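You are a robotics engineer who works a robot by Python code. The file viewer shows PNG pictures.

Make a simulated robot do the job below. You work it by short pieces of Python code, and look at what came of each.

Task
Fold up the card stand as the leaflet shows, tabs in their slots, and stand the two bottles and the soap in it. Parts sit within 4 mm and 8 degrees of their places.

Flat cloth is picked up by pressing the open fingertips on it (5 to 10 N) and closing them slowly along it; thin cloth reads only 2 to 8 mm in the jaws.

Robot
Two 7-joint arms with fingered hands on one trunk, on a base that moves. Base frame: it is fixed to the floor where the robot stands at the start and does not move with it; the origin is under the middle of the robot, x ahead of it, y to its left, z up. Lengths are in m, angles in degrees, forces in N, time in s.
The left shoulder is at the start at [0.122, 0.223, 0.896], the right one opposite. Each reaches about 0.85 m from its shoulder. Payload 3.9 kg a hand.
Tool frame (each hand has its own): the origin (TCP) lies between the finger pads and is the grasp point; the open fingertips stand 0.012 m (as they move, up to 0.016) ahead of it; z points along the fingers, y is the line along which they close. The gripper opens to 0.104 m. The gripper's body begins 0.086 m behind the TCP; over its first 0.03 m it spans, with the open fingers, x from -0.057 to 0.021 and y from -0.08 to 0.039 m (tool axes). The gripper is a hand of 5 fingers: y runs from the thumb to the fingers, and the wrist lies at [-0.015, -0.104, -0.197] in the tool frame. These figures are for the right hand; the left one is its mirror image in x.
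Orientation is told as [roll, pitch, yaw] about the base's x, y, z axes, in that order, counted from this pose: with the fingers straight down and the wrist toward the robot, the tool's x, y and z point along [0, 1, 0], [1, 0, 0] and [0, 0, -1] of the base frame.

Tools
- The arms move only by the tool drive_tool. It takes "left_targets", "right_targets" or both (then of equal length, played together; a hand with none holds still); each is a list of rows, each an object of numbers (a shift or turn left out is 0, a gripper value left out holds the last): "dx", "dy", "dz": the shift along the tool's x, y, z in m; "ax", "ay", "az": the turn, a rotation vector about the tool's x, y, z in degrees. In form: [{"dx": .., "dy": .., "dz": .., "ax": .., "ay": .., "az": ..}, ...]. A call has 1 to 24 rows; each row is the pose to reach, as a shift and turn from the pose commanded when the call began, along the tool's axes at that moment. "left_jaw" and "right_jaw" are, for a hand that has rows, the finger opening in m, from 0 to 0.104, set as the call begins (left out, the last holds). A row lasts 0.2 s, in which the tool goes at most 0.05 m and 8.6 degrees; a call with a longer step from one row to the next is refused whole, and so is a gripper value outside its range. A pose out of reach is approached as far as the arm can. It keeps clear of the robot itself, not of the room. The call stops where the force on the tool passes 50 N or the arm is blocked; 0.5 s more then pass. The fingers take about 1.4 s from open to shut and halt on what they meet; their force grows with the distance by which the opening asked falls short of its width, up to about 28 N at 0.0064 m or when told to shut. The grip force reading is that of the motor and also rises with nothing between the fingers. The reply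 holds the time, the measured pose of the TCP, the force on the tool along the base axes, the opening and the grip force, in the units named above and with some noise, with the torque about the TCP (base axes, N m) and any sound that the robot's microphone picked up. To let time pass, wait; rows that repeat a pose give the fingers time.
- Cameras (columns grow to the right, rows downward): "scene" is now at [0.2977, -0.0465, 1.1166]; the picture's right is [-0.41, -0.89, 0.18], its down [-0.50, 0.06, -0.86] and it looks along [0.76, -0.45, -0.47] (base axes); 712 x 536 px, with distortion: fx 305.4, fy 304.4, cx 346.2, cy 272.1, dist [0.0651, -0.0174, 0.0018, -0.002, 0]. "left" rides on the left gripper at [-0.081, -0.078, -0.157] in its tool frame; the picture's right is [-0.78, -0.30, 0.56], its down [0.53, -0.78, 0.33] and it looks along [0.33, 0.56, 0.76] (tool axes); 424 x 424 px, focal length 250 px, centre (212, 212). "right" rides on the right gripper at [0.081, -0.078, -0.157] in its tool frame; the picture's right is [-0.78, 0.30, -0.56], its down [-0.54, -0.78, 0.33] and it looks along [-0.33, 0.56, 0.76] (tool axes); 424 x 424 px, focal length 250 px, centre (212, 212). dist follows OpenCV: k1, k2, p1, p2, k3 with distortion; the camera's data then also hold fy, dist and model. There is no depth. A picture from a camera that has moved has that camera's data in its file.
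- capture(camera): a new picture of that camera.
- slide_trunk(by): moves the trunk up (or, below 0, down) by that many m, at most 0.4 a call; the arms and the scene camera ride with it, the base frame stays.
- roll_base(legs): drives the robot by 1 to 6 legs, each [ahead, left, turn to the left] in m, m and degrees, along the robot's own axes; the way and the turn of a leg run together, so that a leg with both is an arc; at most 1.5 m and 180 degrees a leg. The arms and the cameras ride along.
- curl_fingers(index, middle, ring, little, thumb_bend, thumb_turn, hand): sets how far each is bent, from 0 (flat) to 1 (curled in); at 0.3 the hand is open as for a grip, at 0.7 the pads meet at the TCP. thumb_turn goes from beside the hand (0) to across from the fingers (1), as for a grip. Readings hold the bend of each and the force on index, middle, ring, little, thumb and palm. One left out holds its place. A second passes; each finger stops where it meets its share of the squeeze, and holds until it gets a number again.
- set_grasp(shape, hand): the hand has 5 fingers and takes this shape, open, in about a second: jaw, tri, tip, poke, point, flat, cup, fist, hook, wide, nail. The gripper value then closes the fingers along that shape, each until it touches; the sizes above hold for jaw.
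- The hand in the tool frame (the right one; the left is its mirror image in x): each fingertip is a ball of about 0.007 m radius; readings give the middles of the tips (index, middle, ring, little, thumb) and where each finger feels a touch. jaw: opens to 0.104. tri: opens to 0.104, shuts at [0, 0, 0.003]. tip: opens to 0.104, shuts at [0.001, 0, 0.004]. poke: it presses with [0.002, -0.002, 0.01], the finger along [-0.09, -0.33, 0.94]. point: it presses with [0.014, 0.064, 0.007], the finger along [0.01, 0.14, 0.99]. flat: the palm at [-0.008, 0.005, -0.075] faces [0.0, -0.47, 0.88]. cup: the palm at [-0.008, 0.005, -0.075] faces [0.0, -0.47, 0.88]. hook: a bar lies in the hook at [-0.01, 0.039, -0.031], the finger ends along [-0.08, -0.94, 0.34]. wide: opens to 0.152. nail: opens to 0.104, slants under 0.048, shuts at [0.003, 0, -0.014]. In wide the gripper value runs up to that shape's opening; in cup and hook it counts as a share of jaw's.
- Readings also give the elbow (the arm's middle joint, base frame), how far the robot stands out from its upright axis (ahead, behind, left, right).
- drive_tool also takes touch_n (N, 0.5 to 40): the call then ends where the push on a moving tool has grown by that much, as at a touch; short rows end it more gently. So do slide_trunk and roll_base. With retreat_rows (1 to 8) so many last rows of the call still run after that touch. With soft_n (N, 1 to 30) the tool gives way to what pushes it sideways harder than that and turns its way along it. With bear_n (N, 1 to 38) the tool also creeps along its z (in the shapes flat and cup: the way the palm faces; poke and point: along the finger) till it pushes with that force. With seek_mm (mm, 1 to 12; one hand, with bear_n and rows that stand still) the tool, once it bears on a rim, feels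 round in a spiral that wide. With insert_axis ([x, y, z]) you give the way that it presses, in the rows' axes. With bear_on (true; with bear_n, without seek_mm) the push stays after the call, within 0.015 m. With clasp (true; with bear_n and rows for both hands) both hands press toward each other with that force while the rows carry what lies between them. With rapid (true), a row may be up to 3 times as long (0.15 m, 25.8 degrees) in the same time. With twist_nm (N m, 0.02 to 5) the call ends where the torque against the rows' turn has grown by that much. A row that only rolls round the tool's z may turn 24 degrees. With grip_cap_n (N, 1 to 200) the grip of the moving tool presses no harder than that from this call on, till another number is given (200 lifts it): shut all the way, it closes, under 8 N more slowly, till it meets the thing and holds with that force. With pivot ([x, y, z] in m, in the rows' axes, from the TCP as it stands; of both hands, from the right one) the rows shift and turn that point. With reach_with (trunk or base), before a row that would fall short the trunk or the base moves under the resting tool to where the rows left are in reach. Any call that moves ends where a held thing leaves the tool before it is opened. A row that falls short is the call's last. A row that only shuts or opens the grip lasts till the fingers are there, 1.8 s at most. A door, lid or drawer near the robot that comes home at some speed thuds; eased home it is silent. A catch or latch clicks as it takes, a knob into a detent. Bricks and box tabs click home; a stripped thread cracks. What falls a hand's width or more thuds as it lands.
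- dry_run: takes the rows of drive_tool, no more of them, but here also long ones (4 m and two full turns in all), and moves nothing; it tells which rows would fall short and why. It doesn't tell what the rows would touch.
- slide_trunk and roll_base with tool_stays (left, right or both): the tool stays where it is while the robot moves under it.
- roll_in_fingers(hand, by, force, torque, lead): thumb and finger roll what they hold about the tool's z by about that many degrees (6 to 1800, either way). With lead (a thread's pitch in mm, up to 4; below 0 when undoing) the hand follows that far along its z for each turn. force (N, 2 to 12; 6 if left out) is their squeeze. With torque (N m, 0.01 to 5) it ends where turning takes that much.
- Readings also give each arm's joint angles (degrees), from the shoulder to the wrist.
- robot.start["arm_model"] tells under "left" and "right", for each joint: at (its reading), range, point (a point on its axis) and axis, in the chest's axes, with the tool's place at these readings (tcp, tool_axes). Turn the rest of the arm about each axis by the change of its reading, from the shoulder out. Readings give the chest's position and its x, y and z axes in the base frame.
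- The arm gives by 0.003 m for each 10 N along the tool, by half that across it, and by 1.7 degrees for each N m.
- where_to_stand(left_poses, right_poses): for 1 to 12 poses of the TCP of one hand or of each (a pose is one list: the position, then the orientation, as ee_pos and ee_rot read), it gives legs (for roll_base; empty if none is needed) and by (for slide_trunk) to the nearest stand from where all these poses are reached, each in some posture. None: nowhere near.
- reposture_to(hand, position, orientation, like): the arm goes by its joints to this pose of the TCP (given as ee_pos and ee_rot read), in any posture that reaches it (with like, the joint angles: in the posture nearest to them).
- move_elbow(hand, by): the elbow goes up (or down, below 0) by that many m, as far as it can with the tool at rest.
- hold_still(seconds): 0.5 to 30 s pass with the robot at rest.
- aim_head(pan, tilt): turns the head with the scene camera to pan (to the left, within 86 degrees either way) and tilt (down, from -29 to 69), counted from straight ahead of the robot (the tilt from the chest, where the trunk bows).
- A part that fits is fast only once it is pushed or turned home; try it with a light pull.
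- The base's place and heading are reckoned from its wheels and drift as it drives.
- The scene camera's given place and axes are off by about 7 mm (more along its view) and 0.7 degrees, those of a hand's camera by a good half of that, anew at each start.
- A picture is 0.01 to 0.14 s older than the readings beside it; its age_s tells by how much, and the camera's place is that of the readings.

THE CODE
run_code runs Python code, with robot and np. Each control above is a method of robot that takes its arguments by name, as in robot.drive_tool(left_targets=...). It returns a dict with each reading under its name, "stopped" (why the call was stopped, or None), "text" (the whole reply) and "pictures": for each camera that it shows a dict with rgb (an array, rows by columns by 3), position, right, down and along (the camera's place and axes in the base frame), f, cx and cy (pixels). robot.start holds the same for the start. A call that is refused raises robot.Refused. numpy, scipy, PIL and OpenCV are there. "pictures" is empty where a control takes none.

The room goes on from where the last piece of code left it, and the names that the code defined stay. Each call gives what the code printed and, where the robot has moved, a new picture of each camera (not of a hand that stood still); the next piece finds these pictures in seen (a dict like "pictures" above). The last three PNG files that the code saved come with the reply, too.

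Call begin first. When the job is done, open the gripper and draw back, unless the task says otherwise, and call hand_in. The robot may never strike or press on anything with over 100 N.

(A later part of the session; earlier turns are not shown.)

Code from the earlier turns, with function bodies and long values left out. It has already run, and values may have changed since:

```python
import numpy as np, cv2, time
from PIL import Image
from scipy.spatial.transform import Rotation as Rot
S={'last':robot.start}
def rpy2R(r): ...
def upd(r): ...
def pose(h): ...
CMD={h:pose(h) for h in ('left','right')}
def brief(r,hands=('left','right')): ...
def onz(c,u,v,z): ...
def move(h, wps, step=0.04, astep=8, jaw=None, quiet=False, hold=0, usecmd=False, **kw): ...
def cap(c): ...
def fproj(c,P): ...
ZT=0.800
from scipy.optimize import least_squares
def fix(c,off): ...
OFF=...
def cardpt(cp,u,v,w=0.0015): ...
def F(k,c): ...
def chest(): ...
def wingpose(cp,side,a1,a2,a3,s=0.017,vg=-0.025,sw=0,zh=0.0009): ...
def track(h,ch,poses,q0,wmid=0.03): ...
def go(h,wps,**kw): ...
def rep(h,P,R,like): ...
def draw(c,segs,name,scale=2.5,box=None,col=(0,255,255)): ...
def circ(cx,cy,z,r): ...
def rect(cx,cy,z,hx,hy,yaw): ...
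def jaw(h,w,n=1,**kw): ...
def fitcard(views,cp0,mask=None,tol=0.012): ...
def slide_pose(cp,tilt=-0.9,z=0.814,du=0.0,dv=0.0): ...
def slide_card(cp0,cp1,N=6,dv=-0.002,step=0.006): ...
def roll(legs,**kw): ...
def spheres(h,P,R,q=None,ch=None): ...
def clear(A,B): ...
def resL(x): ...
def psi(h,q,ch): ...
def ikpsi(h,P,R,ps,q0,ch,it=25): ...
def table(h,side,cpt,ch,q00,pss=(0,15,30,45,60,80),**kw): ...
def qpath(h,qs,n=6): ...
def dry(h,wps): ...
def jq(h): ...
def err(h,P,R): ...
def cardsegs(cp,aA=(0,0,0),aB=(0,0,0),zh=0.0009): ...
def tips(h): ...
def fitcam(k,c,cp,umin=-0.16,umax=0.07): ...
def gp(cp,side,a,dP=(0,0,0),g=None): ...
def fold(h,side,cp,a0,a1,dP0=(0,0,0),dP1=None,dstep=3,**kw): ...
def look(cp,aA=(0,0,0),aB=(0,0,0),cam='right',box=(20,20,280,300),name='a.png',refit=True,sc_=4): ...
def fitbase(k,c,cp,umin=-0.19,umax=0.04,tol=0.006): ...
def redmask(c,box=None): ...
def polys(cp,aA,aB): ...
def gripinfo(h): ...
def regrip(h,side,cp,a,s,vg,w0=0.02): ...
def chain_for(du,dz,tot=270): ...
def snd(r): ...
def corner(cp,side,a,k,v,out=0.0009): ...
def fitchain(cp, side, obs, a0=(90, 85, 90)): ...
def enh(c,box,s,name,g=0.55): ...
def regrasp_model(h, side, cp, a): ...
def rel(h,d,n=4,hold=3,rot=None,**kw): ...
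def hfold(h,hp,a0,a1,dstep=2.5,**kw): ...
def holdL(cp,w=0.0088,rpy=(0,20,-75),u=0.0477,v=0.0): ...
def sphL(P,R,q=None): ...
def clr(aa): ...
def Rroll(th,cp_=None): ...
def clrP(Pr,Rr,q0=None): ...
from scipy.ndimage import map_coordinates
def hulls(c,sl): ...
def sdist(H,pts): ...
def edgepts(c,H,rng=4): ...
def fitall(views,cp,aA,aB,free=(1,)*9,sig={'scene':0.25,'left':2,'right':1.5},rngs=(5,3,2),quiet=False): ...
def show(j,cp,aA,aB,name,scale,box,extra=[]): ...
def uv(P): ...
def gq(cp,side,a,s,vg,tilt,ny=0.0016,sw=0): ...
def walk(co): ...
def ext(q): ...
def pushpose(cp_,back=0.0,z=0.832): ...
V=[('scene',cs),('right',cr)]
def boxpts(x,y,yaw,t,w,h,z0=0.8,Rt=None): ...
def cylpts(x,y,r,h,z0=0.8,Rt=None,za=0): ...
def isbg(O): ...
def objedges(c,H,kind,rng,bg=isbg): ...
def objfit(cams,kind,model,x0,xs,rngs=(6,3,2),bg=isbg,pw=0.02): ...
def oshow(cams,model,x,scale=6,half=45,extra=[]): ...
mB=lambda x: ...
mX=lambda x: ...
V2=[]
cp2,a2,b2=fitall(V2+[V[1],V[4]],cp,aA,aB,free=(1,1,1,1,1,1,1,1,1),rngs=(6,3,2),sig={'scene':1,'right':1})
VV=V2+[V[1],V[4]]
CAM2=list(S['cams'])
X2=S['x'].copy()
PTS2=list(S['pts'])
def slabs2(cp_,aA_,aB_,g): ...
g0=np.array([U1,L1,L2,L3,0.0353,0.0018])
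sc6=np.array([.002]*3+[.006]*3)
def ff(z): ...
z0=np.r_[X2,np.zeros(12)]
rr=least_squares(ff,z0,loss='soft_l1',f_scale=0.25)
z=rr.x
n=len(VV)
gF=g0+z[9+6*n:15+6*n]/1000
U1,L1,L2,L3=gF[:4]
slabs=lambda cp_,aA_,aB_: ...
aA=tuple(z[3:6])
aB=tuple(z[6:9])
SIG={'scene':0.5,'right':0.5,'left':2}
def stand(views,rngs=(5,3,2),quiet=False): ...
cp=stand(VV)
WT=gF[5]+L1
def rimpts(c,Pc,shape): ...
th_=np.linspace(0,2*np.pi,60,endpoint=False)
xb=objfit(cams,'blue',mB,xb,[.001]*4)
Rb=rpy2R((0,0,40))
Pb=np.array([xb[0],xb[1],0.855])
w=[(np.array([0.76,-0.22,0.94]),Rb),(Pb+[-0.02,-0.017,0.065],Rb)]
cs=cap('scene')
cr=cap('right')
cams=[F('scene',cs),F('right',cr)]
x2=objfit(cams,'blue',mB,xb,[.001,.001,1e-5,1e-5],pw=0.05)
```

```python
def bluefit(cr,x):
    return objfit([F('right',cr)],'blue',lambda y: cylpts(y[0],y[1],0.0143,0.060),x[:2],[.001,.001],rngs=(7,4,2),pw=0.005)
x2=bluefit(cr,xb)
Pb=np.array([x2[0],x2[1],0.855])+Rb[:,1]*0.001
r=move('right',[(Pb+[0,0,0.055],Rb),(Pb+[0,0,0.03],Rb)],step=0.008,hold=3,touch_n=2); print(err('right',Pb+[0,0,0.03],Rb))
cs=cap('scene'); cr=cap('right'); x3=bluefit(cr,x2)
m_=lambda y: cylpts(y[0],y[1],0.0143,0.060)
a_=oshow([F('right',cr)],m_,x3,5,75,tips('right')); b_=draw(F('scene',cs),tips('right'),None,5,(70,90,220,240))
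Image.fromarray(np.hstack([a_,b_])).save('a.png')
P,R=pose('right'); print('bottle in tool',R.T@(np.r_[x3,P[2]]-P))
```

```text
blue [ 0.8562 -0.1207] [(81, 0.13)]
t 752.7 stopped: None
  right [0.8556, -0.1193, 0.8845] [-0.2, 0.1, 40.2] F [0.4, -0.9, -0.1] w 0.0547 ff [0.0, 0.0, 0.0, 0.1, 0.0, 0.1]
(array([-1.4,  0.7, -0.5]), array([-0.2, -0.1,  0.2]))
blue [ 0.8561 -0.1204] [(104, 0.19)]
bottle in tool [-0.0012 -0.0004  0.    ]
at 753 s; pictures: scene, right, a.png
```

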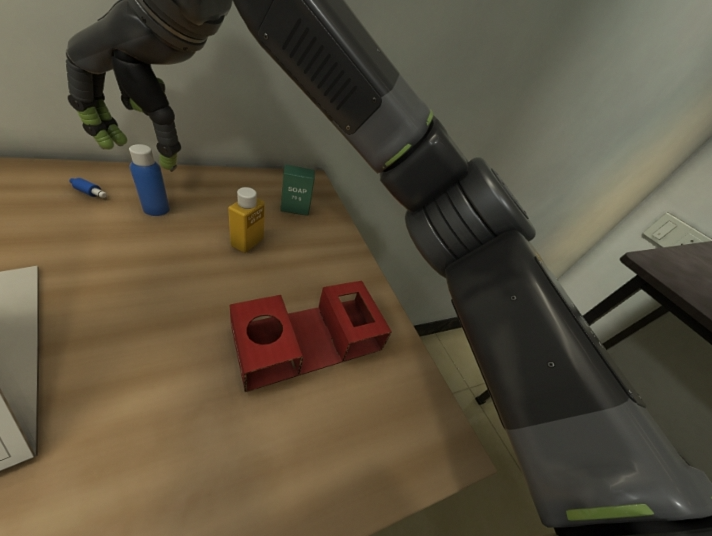

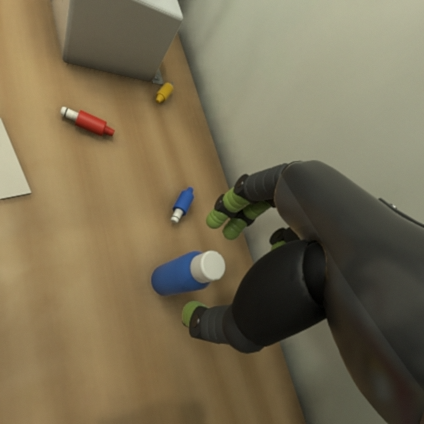

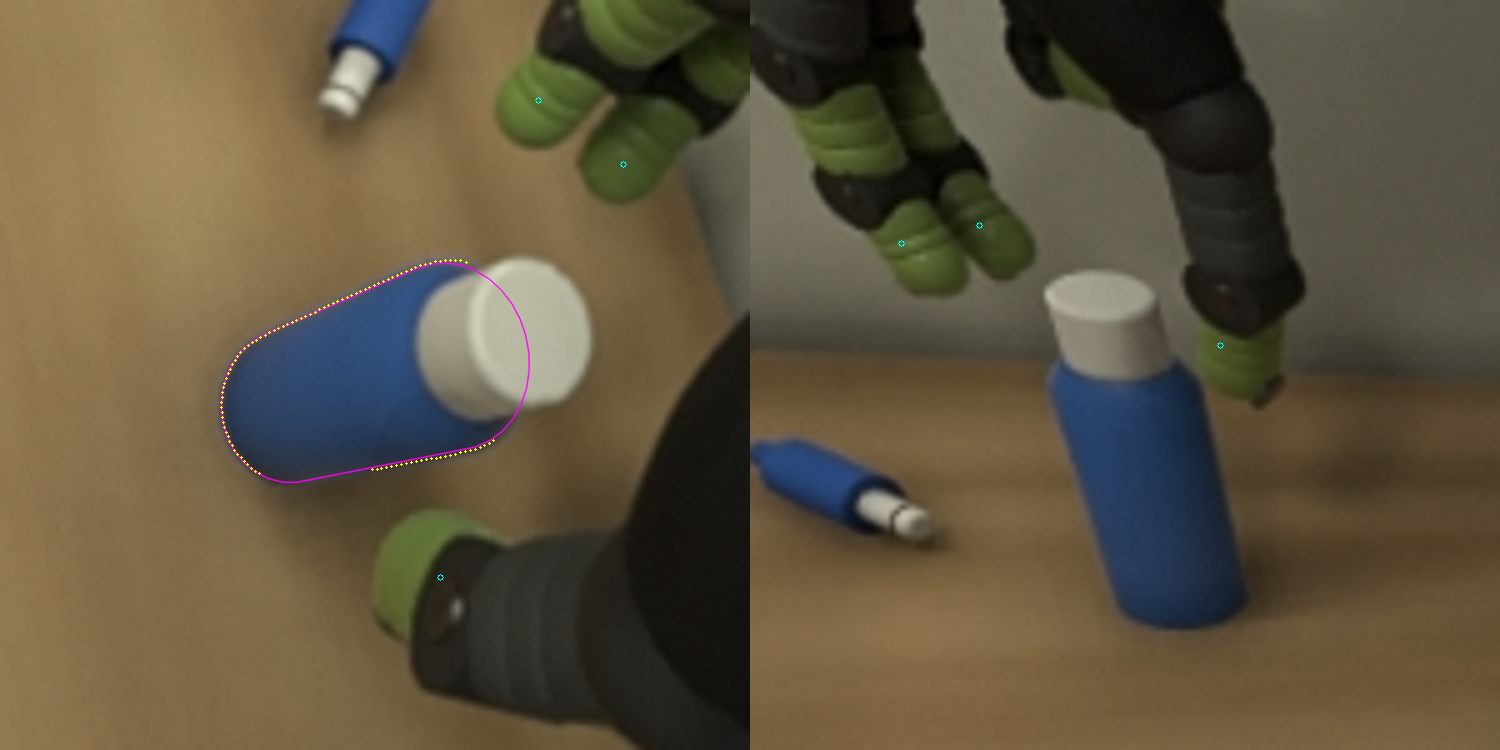

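```python
Pb=np.array([x3[0],x3[1],0.857])+Rb[:,1]*(-0.001)+Rb[:,0]*0.0015
r=move('right',[(Pb,Rb)],step=0.005,hold=3,touch_n=2); print(err('right',Pb,Rb))
r=jaw('right',0.042,n=3)
cs=cap('scene'); cr=cap('right')
c=F('right',cr); m3=lambda y: cylpts(y[0],y[1],0.0143,0.060,z0=y[2])
x4=objfit([c],'blue',m3,[x3[0],x3[1],0.802],[.001,.001,.001],rngs=(6,4,2),pw=0.05)
a_=oshow([c],m3,x4,6,62,tips('right')); b_=draw(F('scene',cs),tips('right'),None,6,(80,110,204,234))
Image.fromarray(np.hstack([a_,b_])).save('a.png')
P,R=pose('right'); print('bottle in tool',R.T@(np.r_[x4[:2],P[2]]-P),S['last']['right_fingertips'])
```

```text
t 754.7 stopped: None
  right [0.8549, -0.1187, 0.8563] [-0.2, 0.1, 40.2] F [-0.3, -0.9, -0.1] w 0.0547 ff [0.0, 0.0, 0.0, 0.1, 0.0, 0.0]
(array([ 0.6,  1.2, -0.7]), array([-0.2, -0.1,  0.2]))
t 755.9 stopped: None
  right [0.8549, -0.1187, 0.8564] [-0.2, 0.1, 40.2] F [-0.6, 0.5, 0.0] w 0.0426 ff [0.0, 0.0, 0.0, 0.0, 0.1, 0.0]
blue [ 0.8544 -0.1195  0.8033] [(99, 0.1)]
bottle in tool [-0.0003 -0.0009  0.    ] [[0.0091, 0.0282, 0.0039], [-0.0094, 0.0275, 0.0028], [-0.0243, -0.0069, -0.0546], [-0.0368, -0.0081, -0.061], [-0.0006, -0.0275, 0.0027]]
at 756 s; pictures: scene, right, a.png
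```

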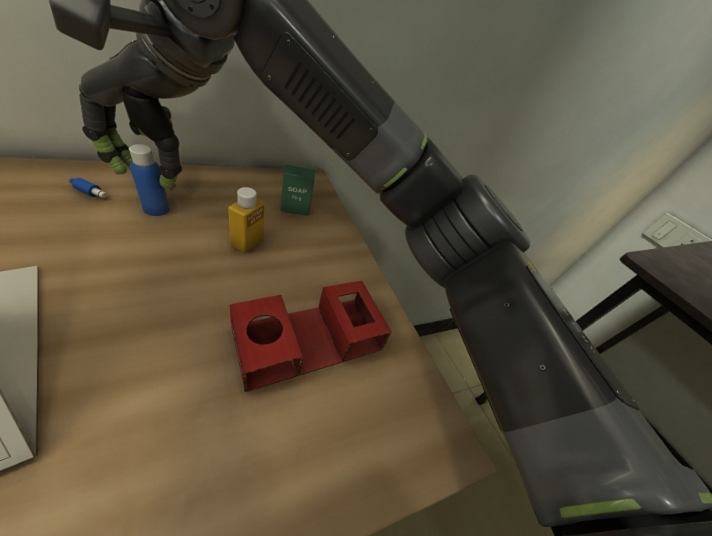

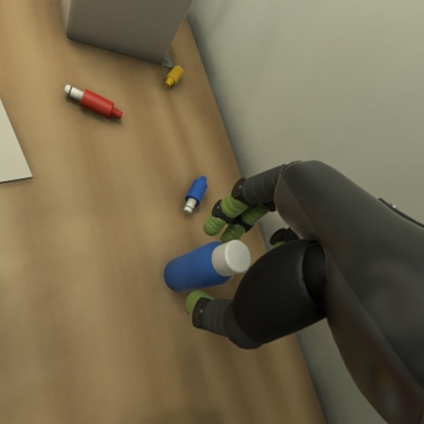

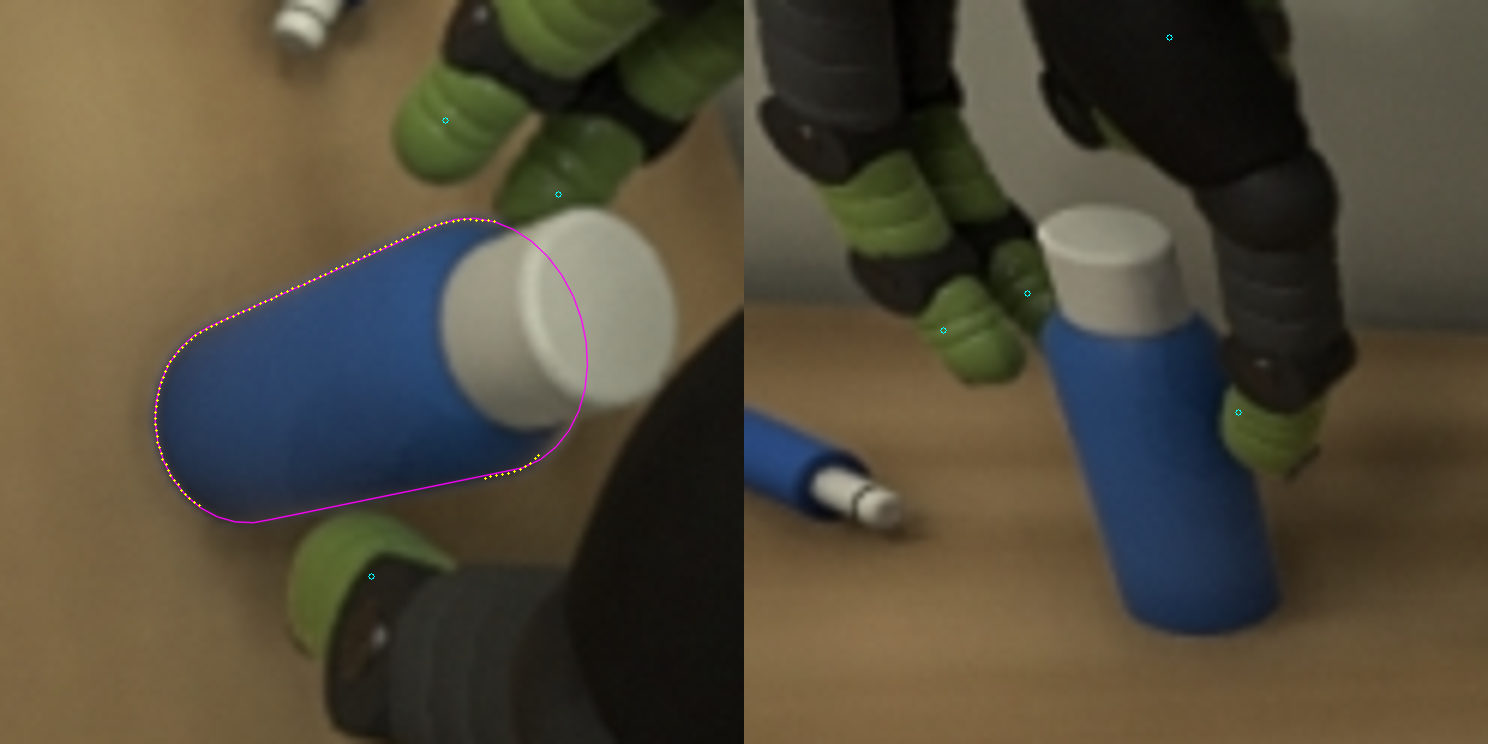

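```python
r=upd(robot.drive_tool(right_targets=[{}]*8,right_jaw=0.0,grip_cap_n=7.5)); brief(r,('right',)); print(r['right_fingertips'],r['right_finger_force'])
cr0=cap('right'); Pgrip=pose('right')
r=rel('right',[0,0,0.012],n=4,hold=2); snd(r)
r=rel('right',[0,0,0.05],n=5,hold=4); snd(r)
cs=cap('scene'); cr=cap('right')
P,R=pose('right')
m5=lambda y: cylpts(y[0],y[1],0.0143,0.060,z0=y[2],Rt=y[3:5])
c=F('right',cr); x5=objfit([c],'blue',m5,[P[0],P[1],P[2]-0.053,0,0],[.001,.001,.001,1,1],rngs=(6,4,2),pw=0.05)
a_=oshow([c],m5,x5,6,62,tips('right')); b_=draw(F('scene',cs),tips('right'),None,6,(65,55,189,179))
Image.fromarray(np.hstack([a_,b_])).save('a.png')
print('bottom in tool',R.T@(x5[:3]-P))
```

```text
t 758.5 stopped: None
  right [0.8549, -0.1187, 0.8565] [-0.2, 0.1, 40.2] F [0.0, -0.4, 0.8] w 0.0221 ff [4.1, 3.4, 0.0, 0.0, 7.0, 0.1]
[[0.0091, 0.0154, 0.0041], [-0.0091, 0.0183, 0.0034], [-0.0253, -0.0051, -0.0653], [-0.0372, -0.0062, -0.0697], [-0.0005, -0.0211, 0.0031]] 7.4
t 759.8 stopped: None
  right [0.8551, -0.1207, 0.8688] [-0.2, 0.1, 40.2] F [-0.1, 1.1, -0.1] w 0.0231 ff [4.2, 3.3, 0.1, 0.0, 7.1, 0.0]
   mean [0.06, 0.19, -0.1]
t 761.7 stopped: None
  right [0.8552, -0.1205, 0.9184] [-0.2, 0.1, 40.2] F [1.0, 0.5, -0.7] w 0.0218 ff [4.0, 3.1, 0.1, 0.0, 6.6, 0.1]
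   mean [-0.01, 0.14, -0.73]
blue [ 0.8543 -0.1213  0.8634  0.4158  0.6807] [(96, 0.05)]
bottom in tool [ 0.0002 -0.0011  0.055 ]
at 762 s; pictures: scene, right, a.png
```

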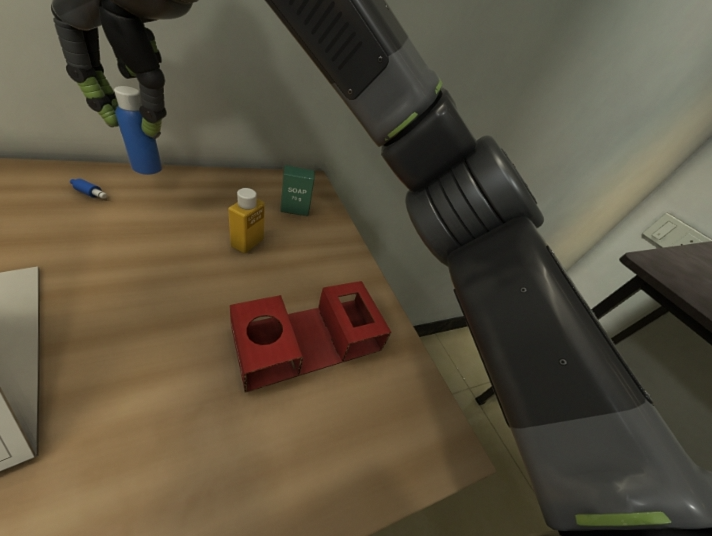

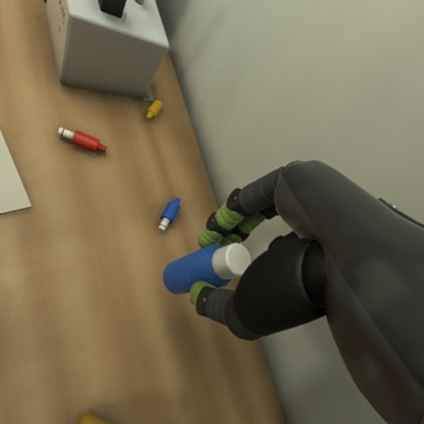

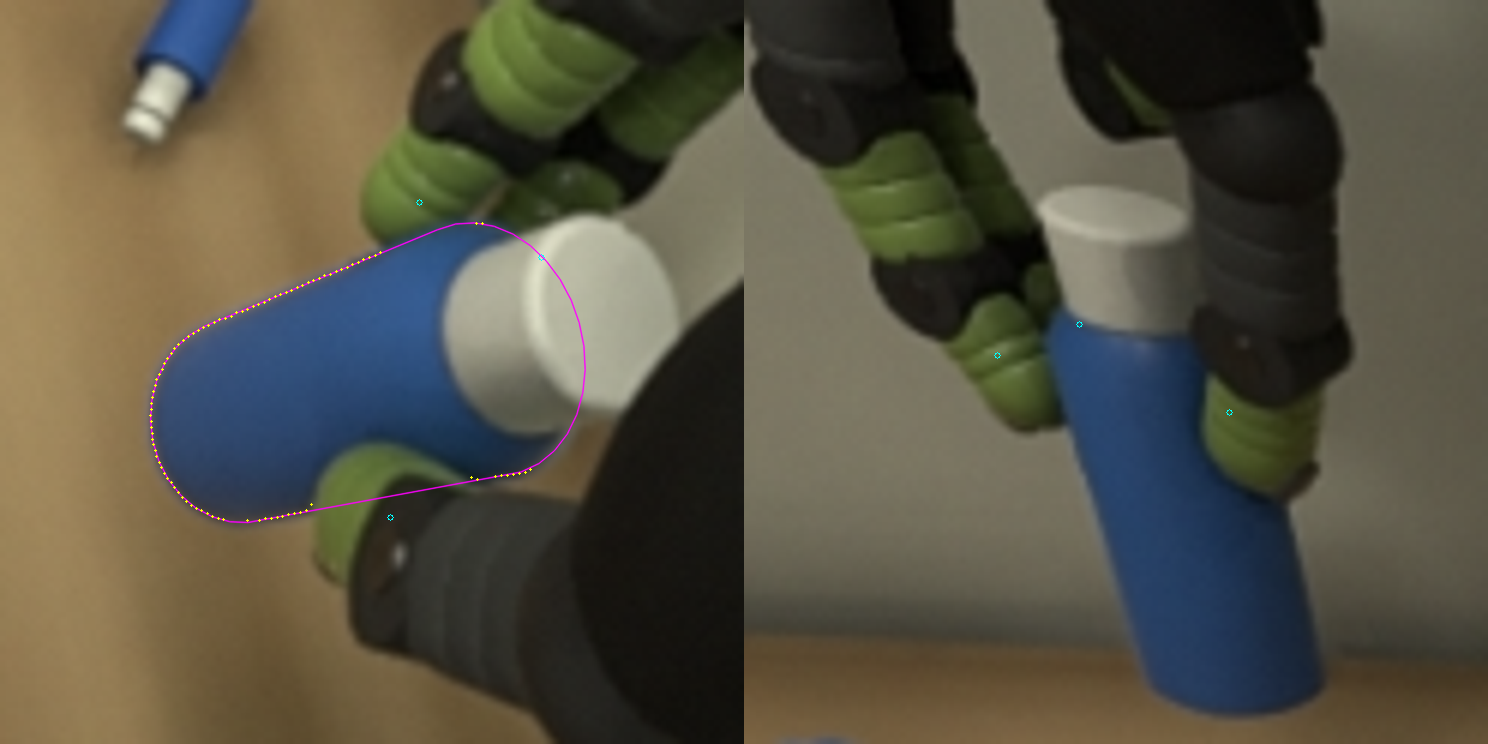

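```python
bt=R.T@(x5[:3]-P)
tg=lambda w_,du=0,dv=0: (cardpt(cp,0.0485+du,dv,w_)-Rb@bt,Rb)
w=[(np.array([0.80,-0.135,0.935]),Rb),tg(0.075),tg(0.048)]
r=go('right',w,step=0.015,hold=4,touch_n=3); print(err('right',*w[-1])); jq('right')
def measure_blue(show_=True):
    cs=cap('scene'); cr=cap('right'); c_=stand([('scene',cs),('right',cr)]); cams=S['cams']
    P,R=pose('right'); b0=P+R@bt
    anybg=lambda O: O[0]>O[2]+15 and O[1]<1.04*O[0] and not(O[1]>O[0])
    x=objfit(cams,'blue',m5,[b0[0],b0[1],b0[2],0,0],[.001,.001,.001,1,1],rngs=(6,4,2),pw=0.05,bg=anybg)
    d=x[:3]-np.r_[c_[:2],ZT]; u_=-d[0]*np.sin(c_[2])+d[1]*np.cos(c_[2]); v_=d[0]*np.cos(c_[2])+d[1]*np.sin(c_[2])
    print('bottom du %.4f dv %.4f w %.4f tilt'%(u_-0.0485,v_,d[2]),np.round(x[3:],1))
    if show_: Image.fromarray(oshow(cams,m5,x,6,62,[cardpt(c_,0.0485+0.0158*np.cos(th_),0.0158*np.sin(th_),WT)])).save('a.png')
    return c_,u_-0.0485,v_,d[2],x
cp,du,dv,w_,x5=measure_blue()
```

```text
t 774.1 stopped: None
  right [0.6061, -0.1759, 0.9043] [0.1, -0.1, 39.7] F [0.9, -0.5, -1.3] w 0.0227 ff [3.1, 3.6, 0.0, 0.0, 6.9, 0.0]
(array([-0.5,  1.3,  1.3]), array([ 0.1, -0. , -0.3]))
  q [120.0, 47.6, -48.6, 126.8, 97.0, -95.9, 41.8] elbow [0.5242, -0.5041, 0.9315] psi 66
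stand [ 0.6014 -0.2265] yaw -5.67 [('scene', 287, 0.07), ('right', 294, 0.07)]
blue [ 0.6041 -0.1769  0.8501  1.2223  2.4913] [(55, 0.11), (77, 0.15)]
bottom du 0.0011 dv -0.0022 w 0.0501 tilt [1.2 2.5]
at 774 s; pictures: scene, right, a.png
```

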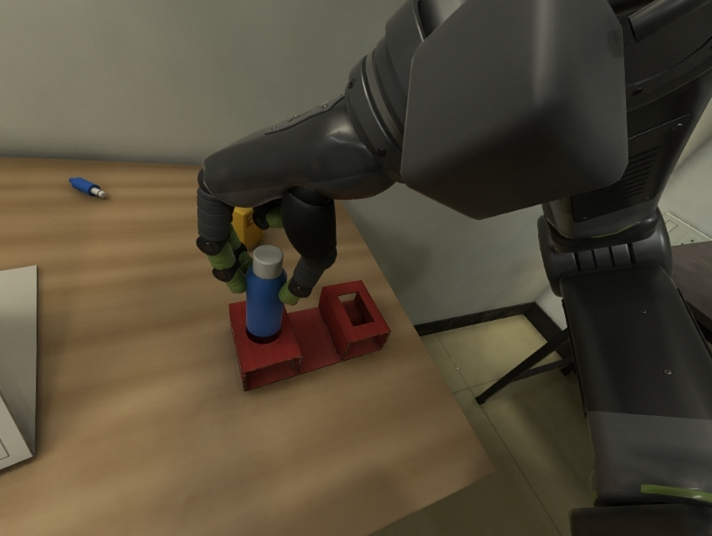

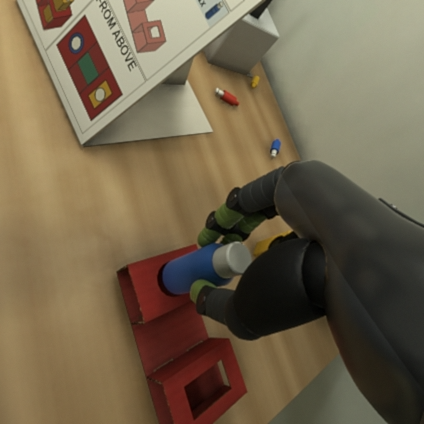

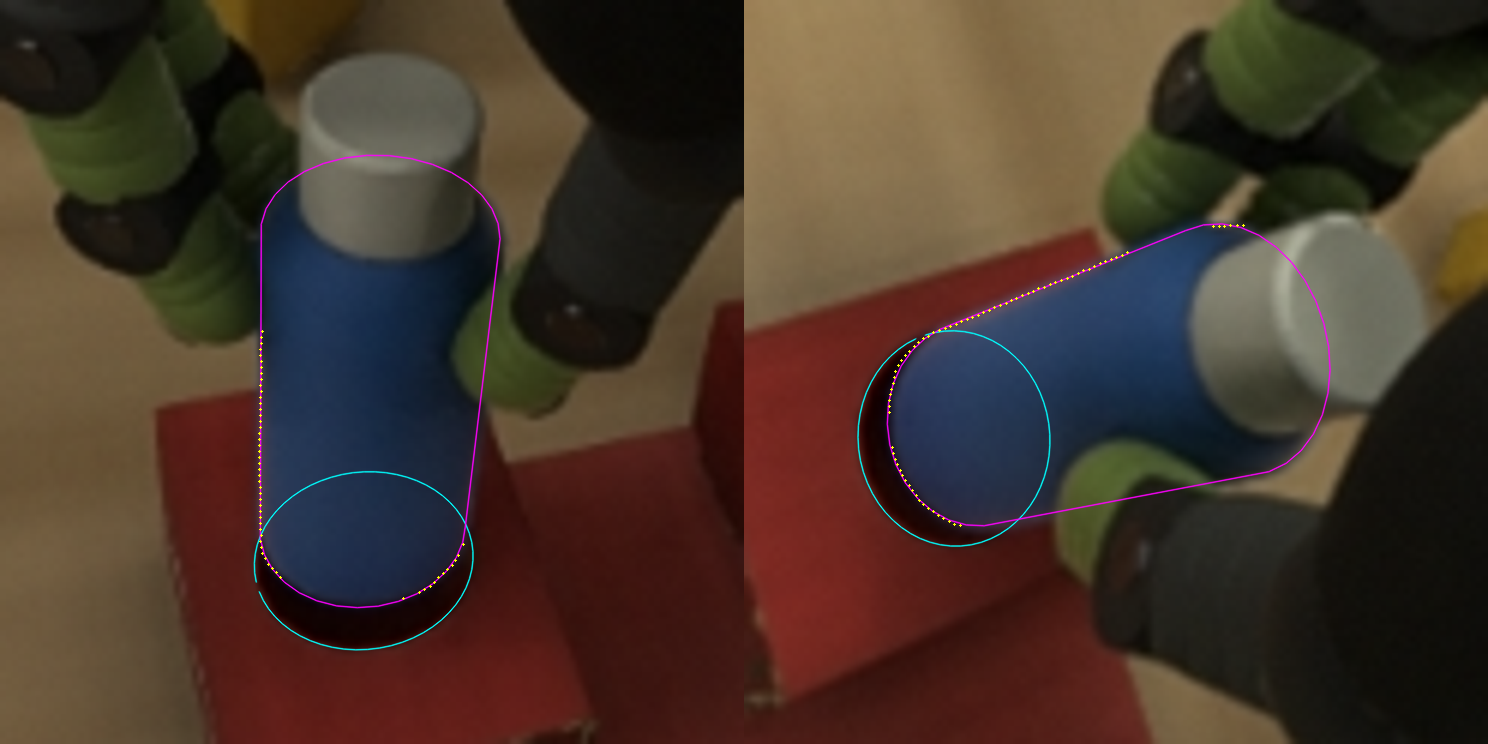

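```python
Rb=rpy2R((0,0,80))
r=move('right',[tg(0.047,-0.0005,0.001)],step=0.005,astep=5,hold=4,touch_n=3); print(err('right',*tg(0.047,-0.0005,0.001))); jq('right')
cp,du,dv,w_,x5=measure_blue()
```

```text
t 776.9 stopped: None
  right [0.6067, -0.1784, 0.9013] [0.4, 0.0, 79.6] F [-0.1, 0.2, -1.1] w 0.0241 ff [3.9, 3.7, 0.0, 0.0, 6.7, 0.0]
(array([-0.8, -0.7, -0.7]), array([ 0.1,  0.4, -0.4]))
  q [110.8, 45.5, -42.8, 115.2, 112.9, -93.9, -2.2] elbow [0.5307, -0.4958, 0.8965] psi 58
stand [ 0.6013 -0.2265] yaw -5.67 [('scene', 239, 0.07), ('right', 298, 0.07)]
blue [ 0.6076 -0.1808  0.8459 -0.7485  2.3734] [(67, 0.18), (47, 0.14)]
bottom du -0.0024 dv 0.0017 w 0.0459 tilt [-0.7  2.4]
at 777 s; pictures: scene, right, a.png
```

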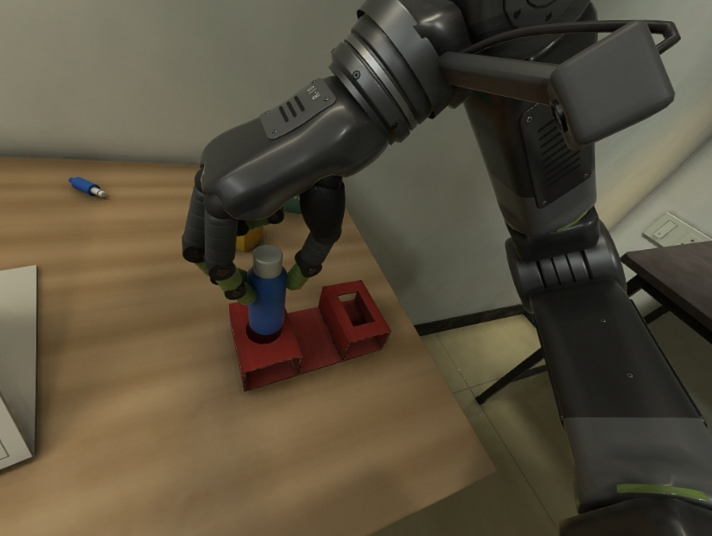

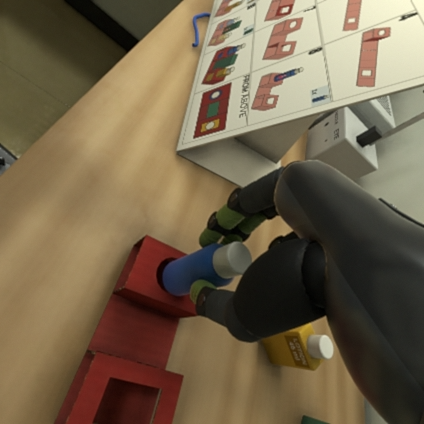

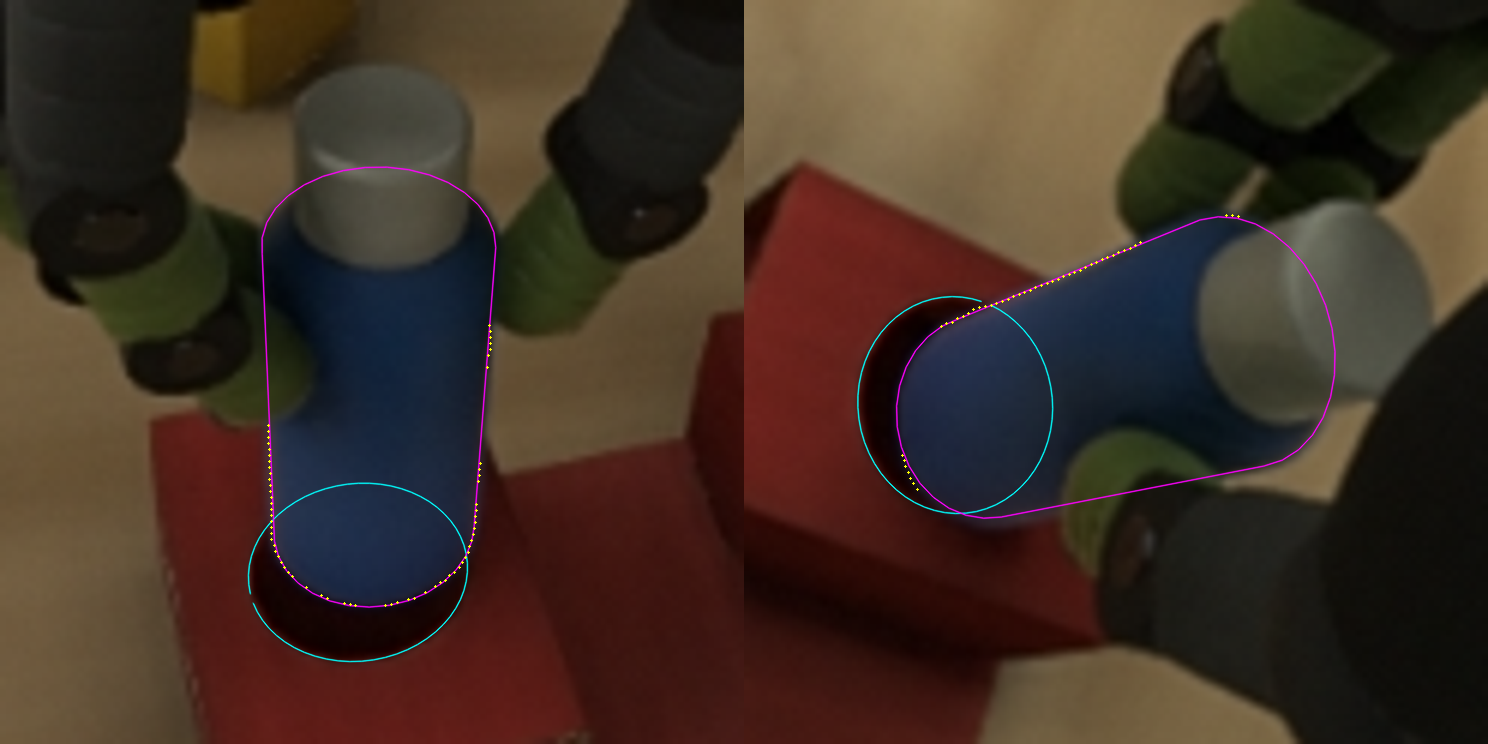

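```python
def nudge(du,dv,dw,rot=(0,0,0),piv=None,step=0.002,tn=2.5):
    P,R=CMD['right']; eu=np.array([-np.sin(cp[2]),np.cos(cp[2]),0]); ev=np.array([np.cos(cp[2]),np.sin(cp[2]),0])
    Q=Rot.from_rotvec(np.radians(rot)).as_matrix(); pv=P+R@(bt if piv is None else piv)
    r=move('right',[(pv+Q@(P-pv)+du*eu+dv*ev+[0,0,dw],Q@R)],step=step,astep=1,hold=4,usecmd=True,touch_n=tn,quiet=True)
    print('nudge',r['stopped'],r.get('right_mean force')); snd(r); return r
r=nudge(-du,-dv,0.042-w_,(-x5[3]*0.8,-x5[4]*0.8,0))
cp,du,dv,w_,x5=measure_blue()
```

```text
nudge None [0.15, -0.18, -0.42]
stand [ 0.6011 -0.2262] yaw -5.66 [('scene', 254, 0.07), ('right', 289, 0.08)]
blue [ 0.6063 -0.1771  0.8399  0.09    0.7542] [(60, 0.16), (68, 0.19)]
bottom du 0.0009 dv 0.0003 w 0.0399 tilt [0.1 0.8]
at 779 s; pictures: scene, right, a.png
```

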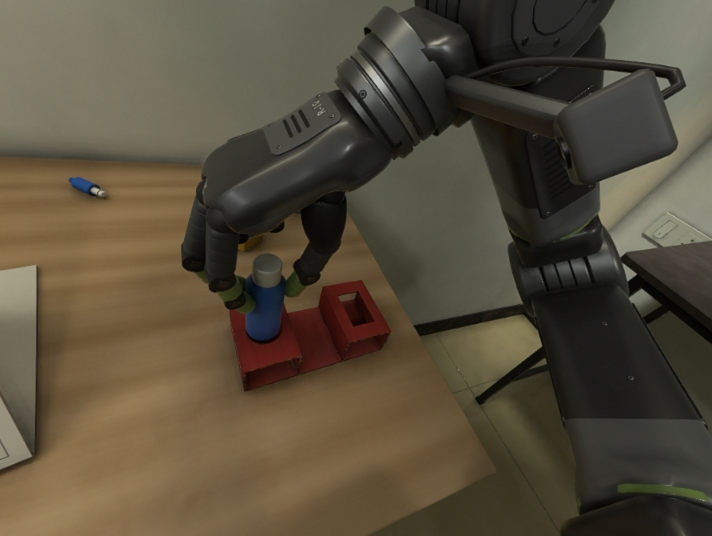

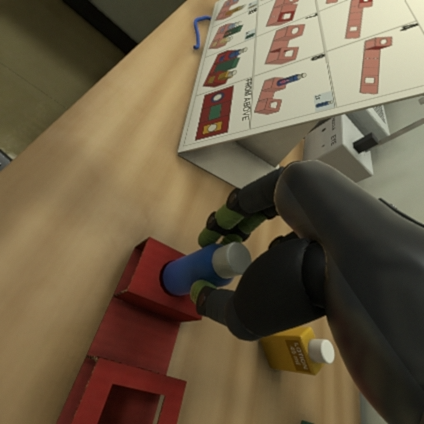

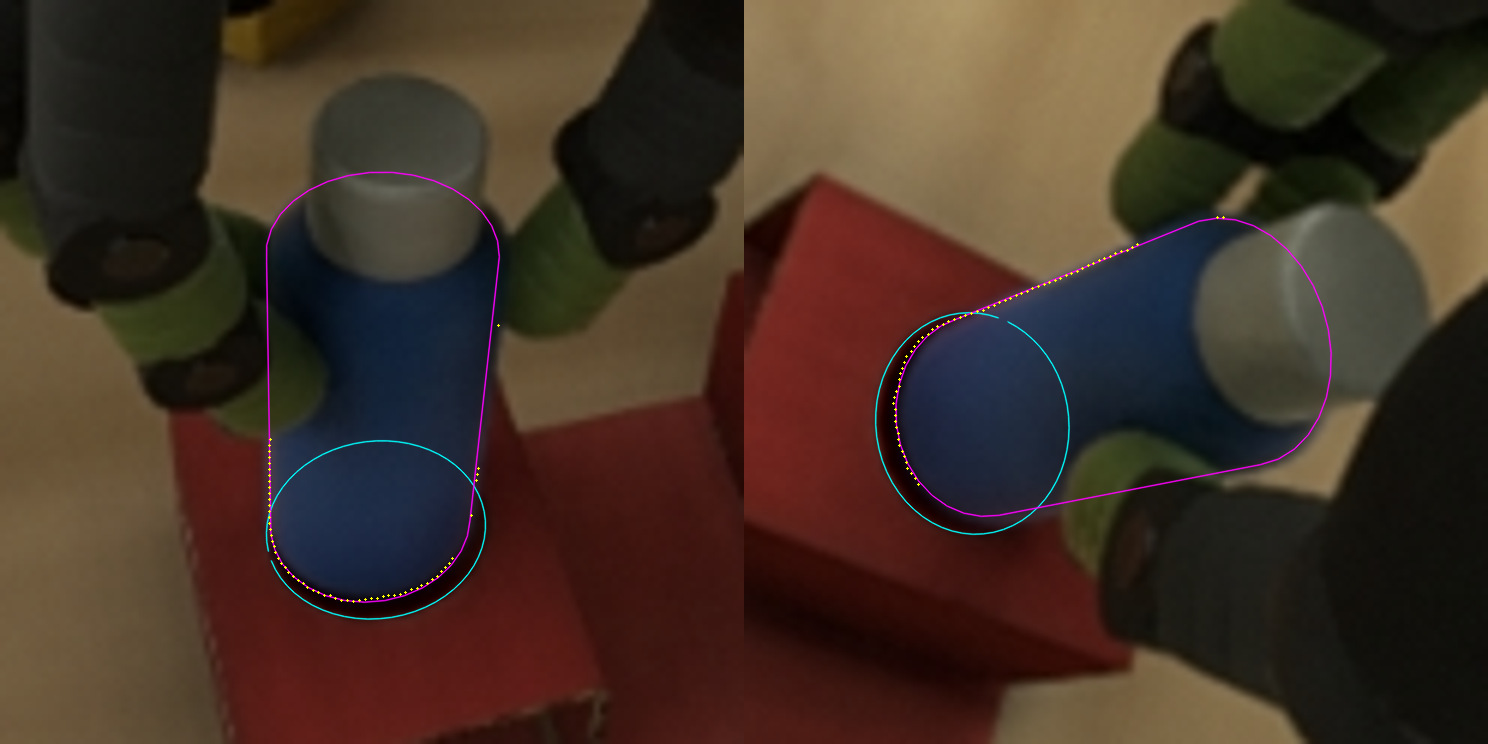

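```python
r=nudge(-0.0007,-0.0002,0.0,tn=2)
r=nudge(0,0,-0.011,step=0.001,tn=1.5)
cs=cap('scene'); cr=cap('right'); c_=stand([('scene',cs),('right',cr)])
hc=[cardpt(c_,0.0485+0.0158*np.cos(th_),0.0158*np.sin(th_),WT)]
Image.fromarray(np.hstack([draw(S['cams'][0],hc,None,6,(205,240,329,364)),draw(S['cams'][1],hc,None,6,(135,205,259,329))])).save('a.png'); print(pose('right')[0],S['last']['right_finger forces'])
```

```text
nudge None [-0.1, -0.12, -0.48]
nudge None [-0.09, 0.0, -0.45]
stand [ 0.6021 -0.226 ] yaw -6.16 [('scene', 238, 0.07), ('right', 289, 0.08)]
[ 0.6046 -0.1757  0.8862] [3.9, 3.5, 0.0, 0.1, 7.1, 0.0]
at 783 s; pictures: scene, right, a.png
```

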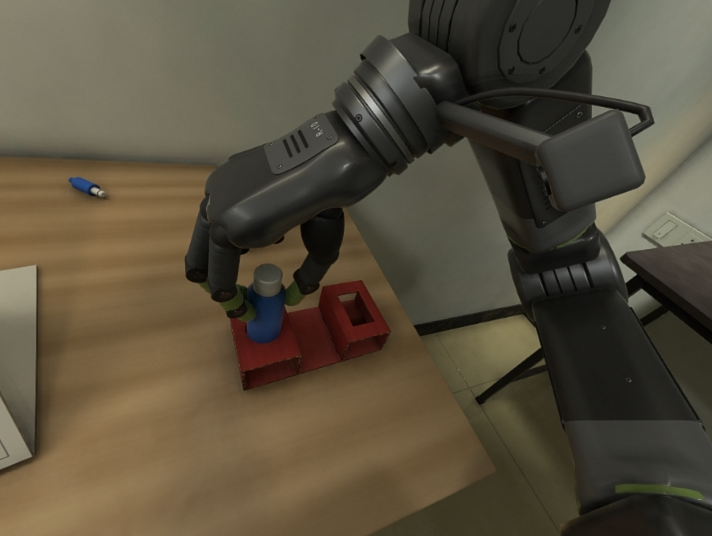

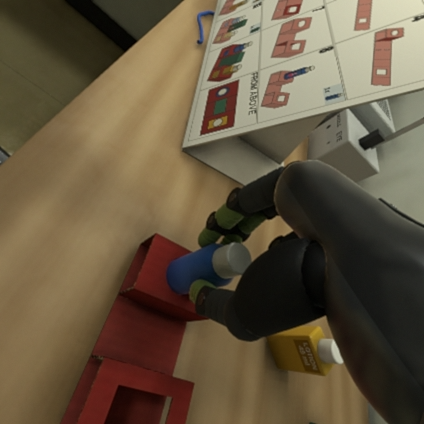

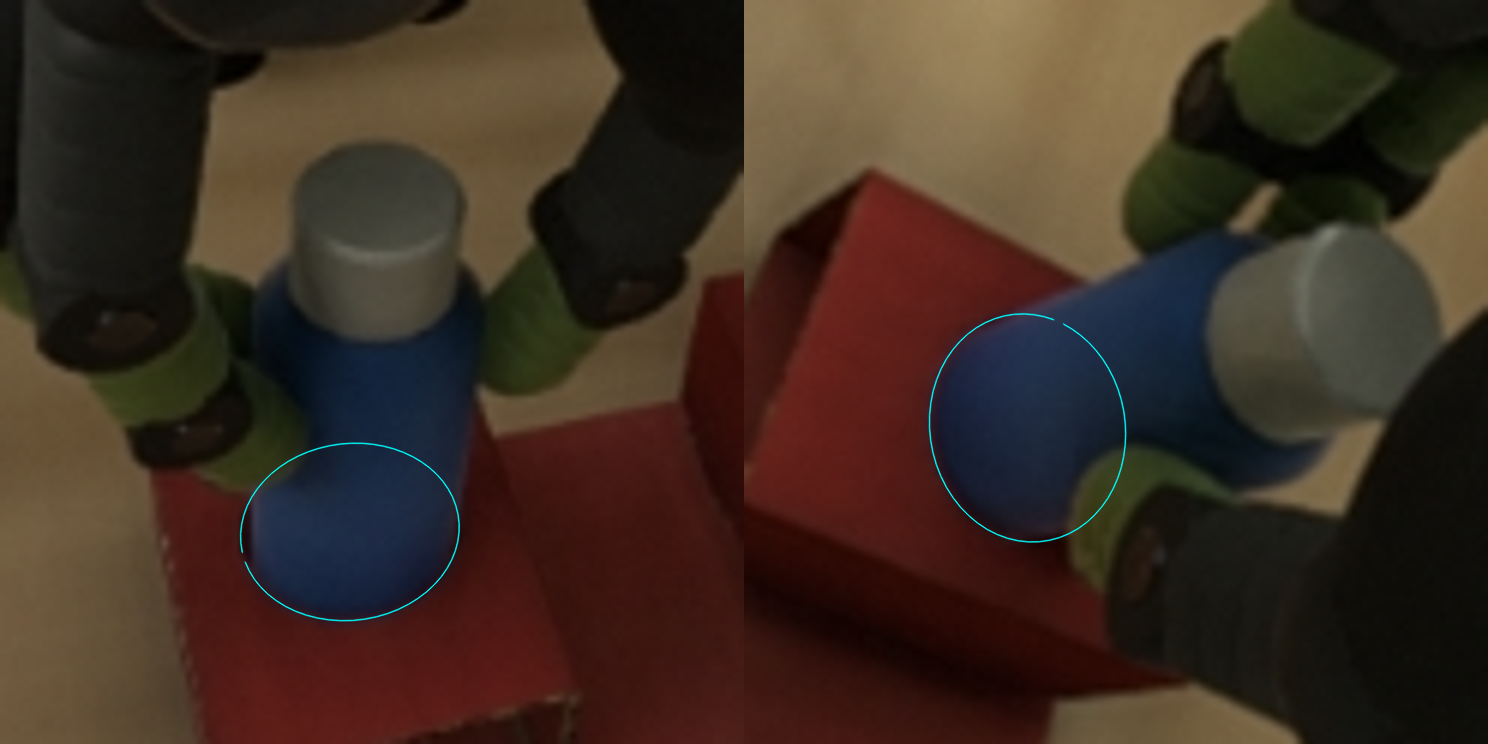

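```python
cp=c_
r=nudge(0,0,-0.021,step=0.002,tn=1.5); print(pose('right')[0])
if not r['stopped']:
    r=nudge(0,0,-0.011,step=0.0006,tn=1.5); print(pose('right')[0])
r=upd(robot.hold_still(seconds=0.7)); print(r['right_mean force'],r['right_finger forces'])
cs=cap('scene'); cr=cap('right'); c_=stand([('scene',cs),('right',cr)])
hc=[cardpt(c_,0.0485+0.0158*np.cos(th_),0.0158*np.sin(th_),WT)]
Image.fromarray(np.hstack([draw(S['cams'][0],hc,None,5,(195,250,345,400)),draw(S['cams'][1],hc,None,5,(130,190,280,340))])).save('a.png')
```

```text
nudge None [0.44, 0.14, -0.32]
[ 0.6038 -0.1772  0.8642]
nudge stopped in row 13 (right hand): the force on the tool changed by as much as was asked; the commanded pose now lies on the row's line, as far along as the tool got None
[ 0.6037 -0.1751  0.8585]
[-0.16, 0.31, 0.64] [4.0, 3.6, 0.1, 0.0, 7.1, 0.0]
stand [ 0.6013 -0.2261] yaw -6.13 [('scene', 186, 0.06), ('right', 270, 0.09)]
at 790 s; pictures: scene, right, a.png
```

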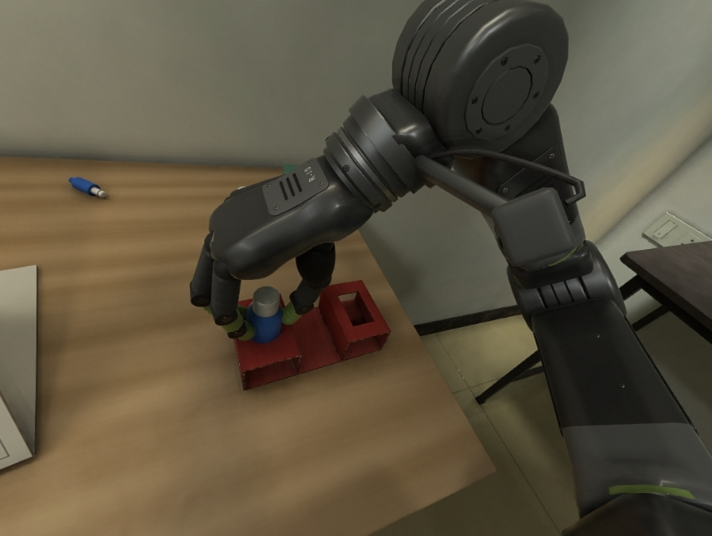

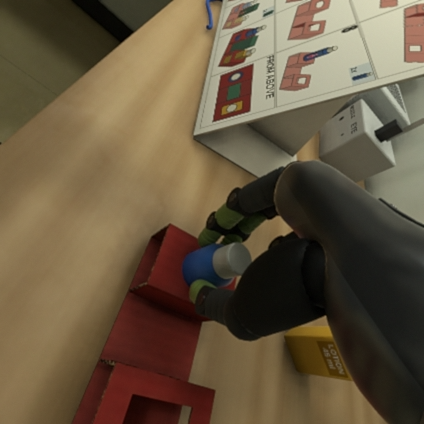

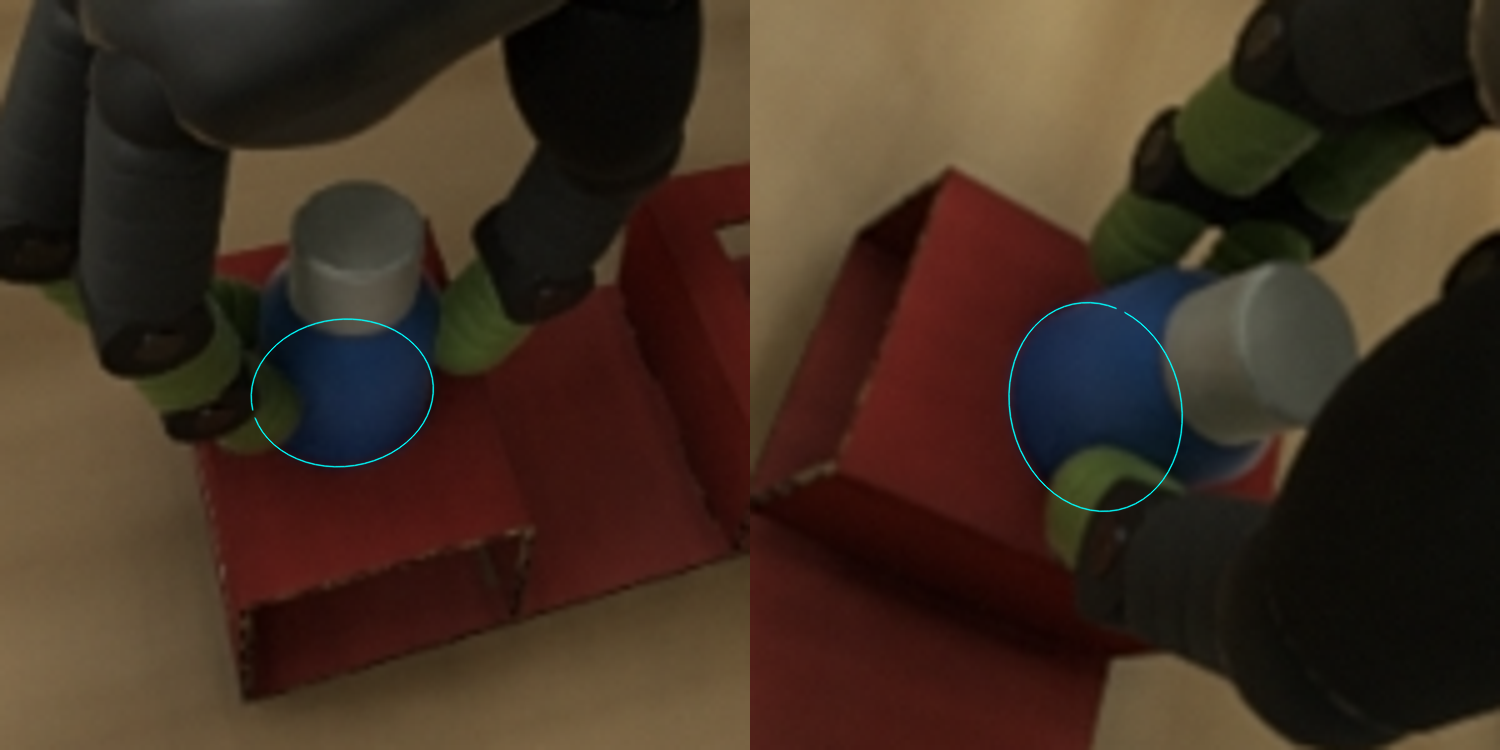

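```python
r=upd(robot.drive_tool(right_targets=[{}]*5,right_jaw=0.046)); brief(r,('right',)); snd(r)
r=rel('right',[0,0,0.065],n=10,hold=2,touch_n=2.5); snd(r)
r=go('right',[(np.array([0.69,-0.26,0.935]),rpy2R((0,0,34)))],step=0.02,hold=3,touch_n=3)
cs=cap('scene'); cr=cap('right'); cp=stand([('scene',cs),('right',cr)])
show(0,cp,aA,aB,'a.png',5,(200,170,420,410))
cams=[F('right',cr)]
xy=objfit(cams+[F('scene',cs)],'yellow',mX,[0.7627,-0.2122,33,0.0215,0.0375,0.060],[.001,.001,1,1e-5,1e-5,1e-5],pw=0.05); Image.fromarray(oshow(cams+[F('scene',cs)],mX,xy,6,50)).save('b.png')
```

```text
t 792.5 stopped: None
  right [0.6042, -0.1756, 0.8584] [-1.5, -1.2, 80.1] F [-0.3, 0.3, 0.2] w 0.0453 ff [0.0, 0.0, 0.0, 0.0, 0.1, 0.1]
t 795.8 stopped: None
  right [0.6036, -0.1761, 0.9238] [-1.5, -1.2, 80.1] F [0.0, 0.1, -0.1] w 0.0453 ff [0.1, 0.0, 0.0, 0.0, 0.0, 0.0]
   mean [0.22, -0.2, 0.15]
t 802.0 stopped: None
  right [0.6895, -0.2587, 0.9356] [-0.3, -0.3, 33.8] F [-1.0, -0.1, -0.1] w 0.0453 ff [0.0, 0.1, 0.0, 0.1, 0.0, 0.1]
stand [ 0.6018 -0.2267] yaw -6.07 [('scene', 321, 0.08), ('right', 203, 0.06)]
yellow [ 0.7598 -0.2112 27.1008  0.0182  0.0375  0.06  ] [(75, 0.58), (106, 0.17)]
at 802 s; pictures: scene, right, a.png, b.png
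```

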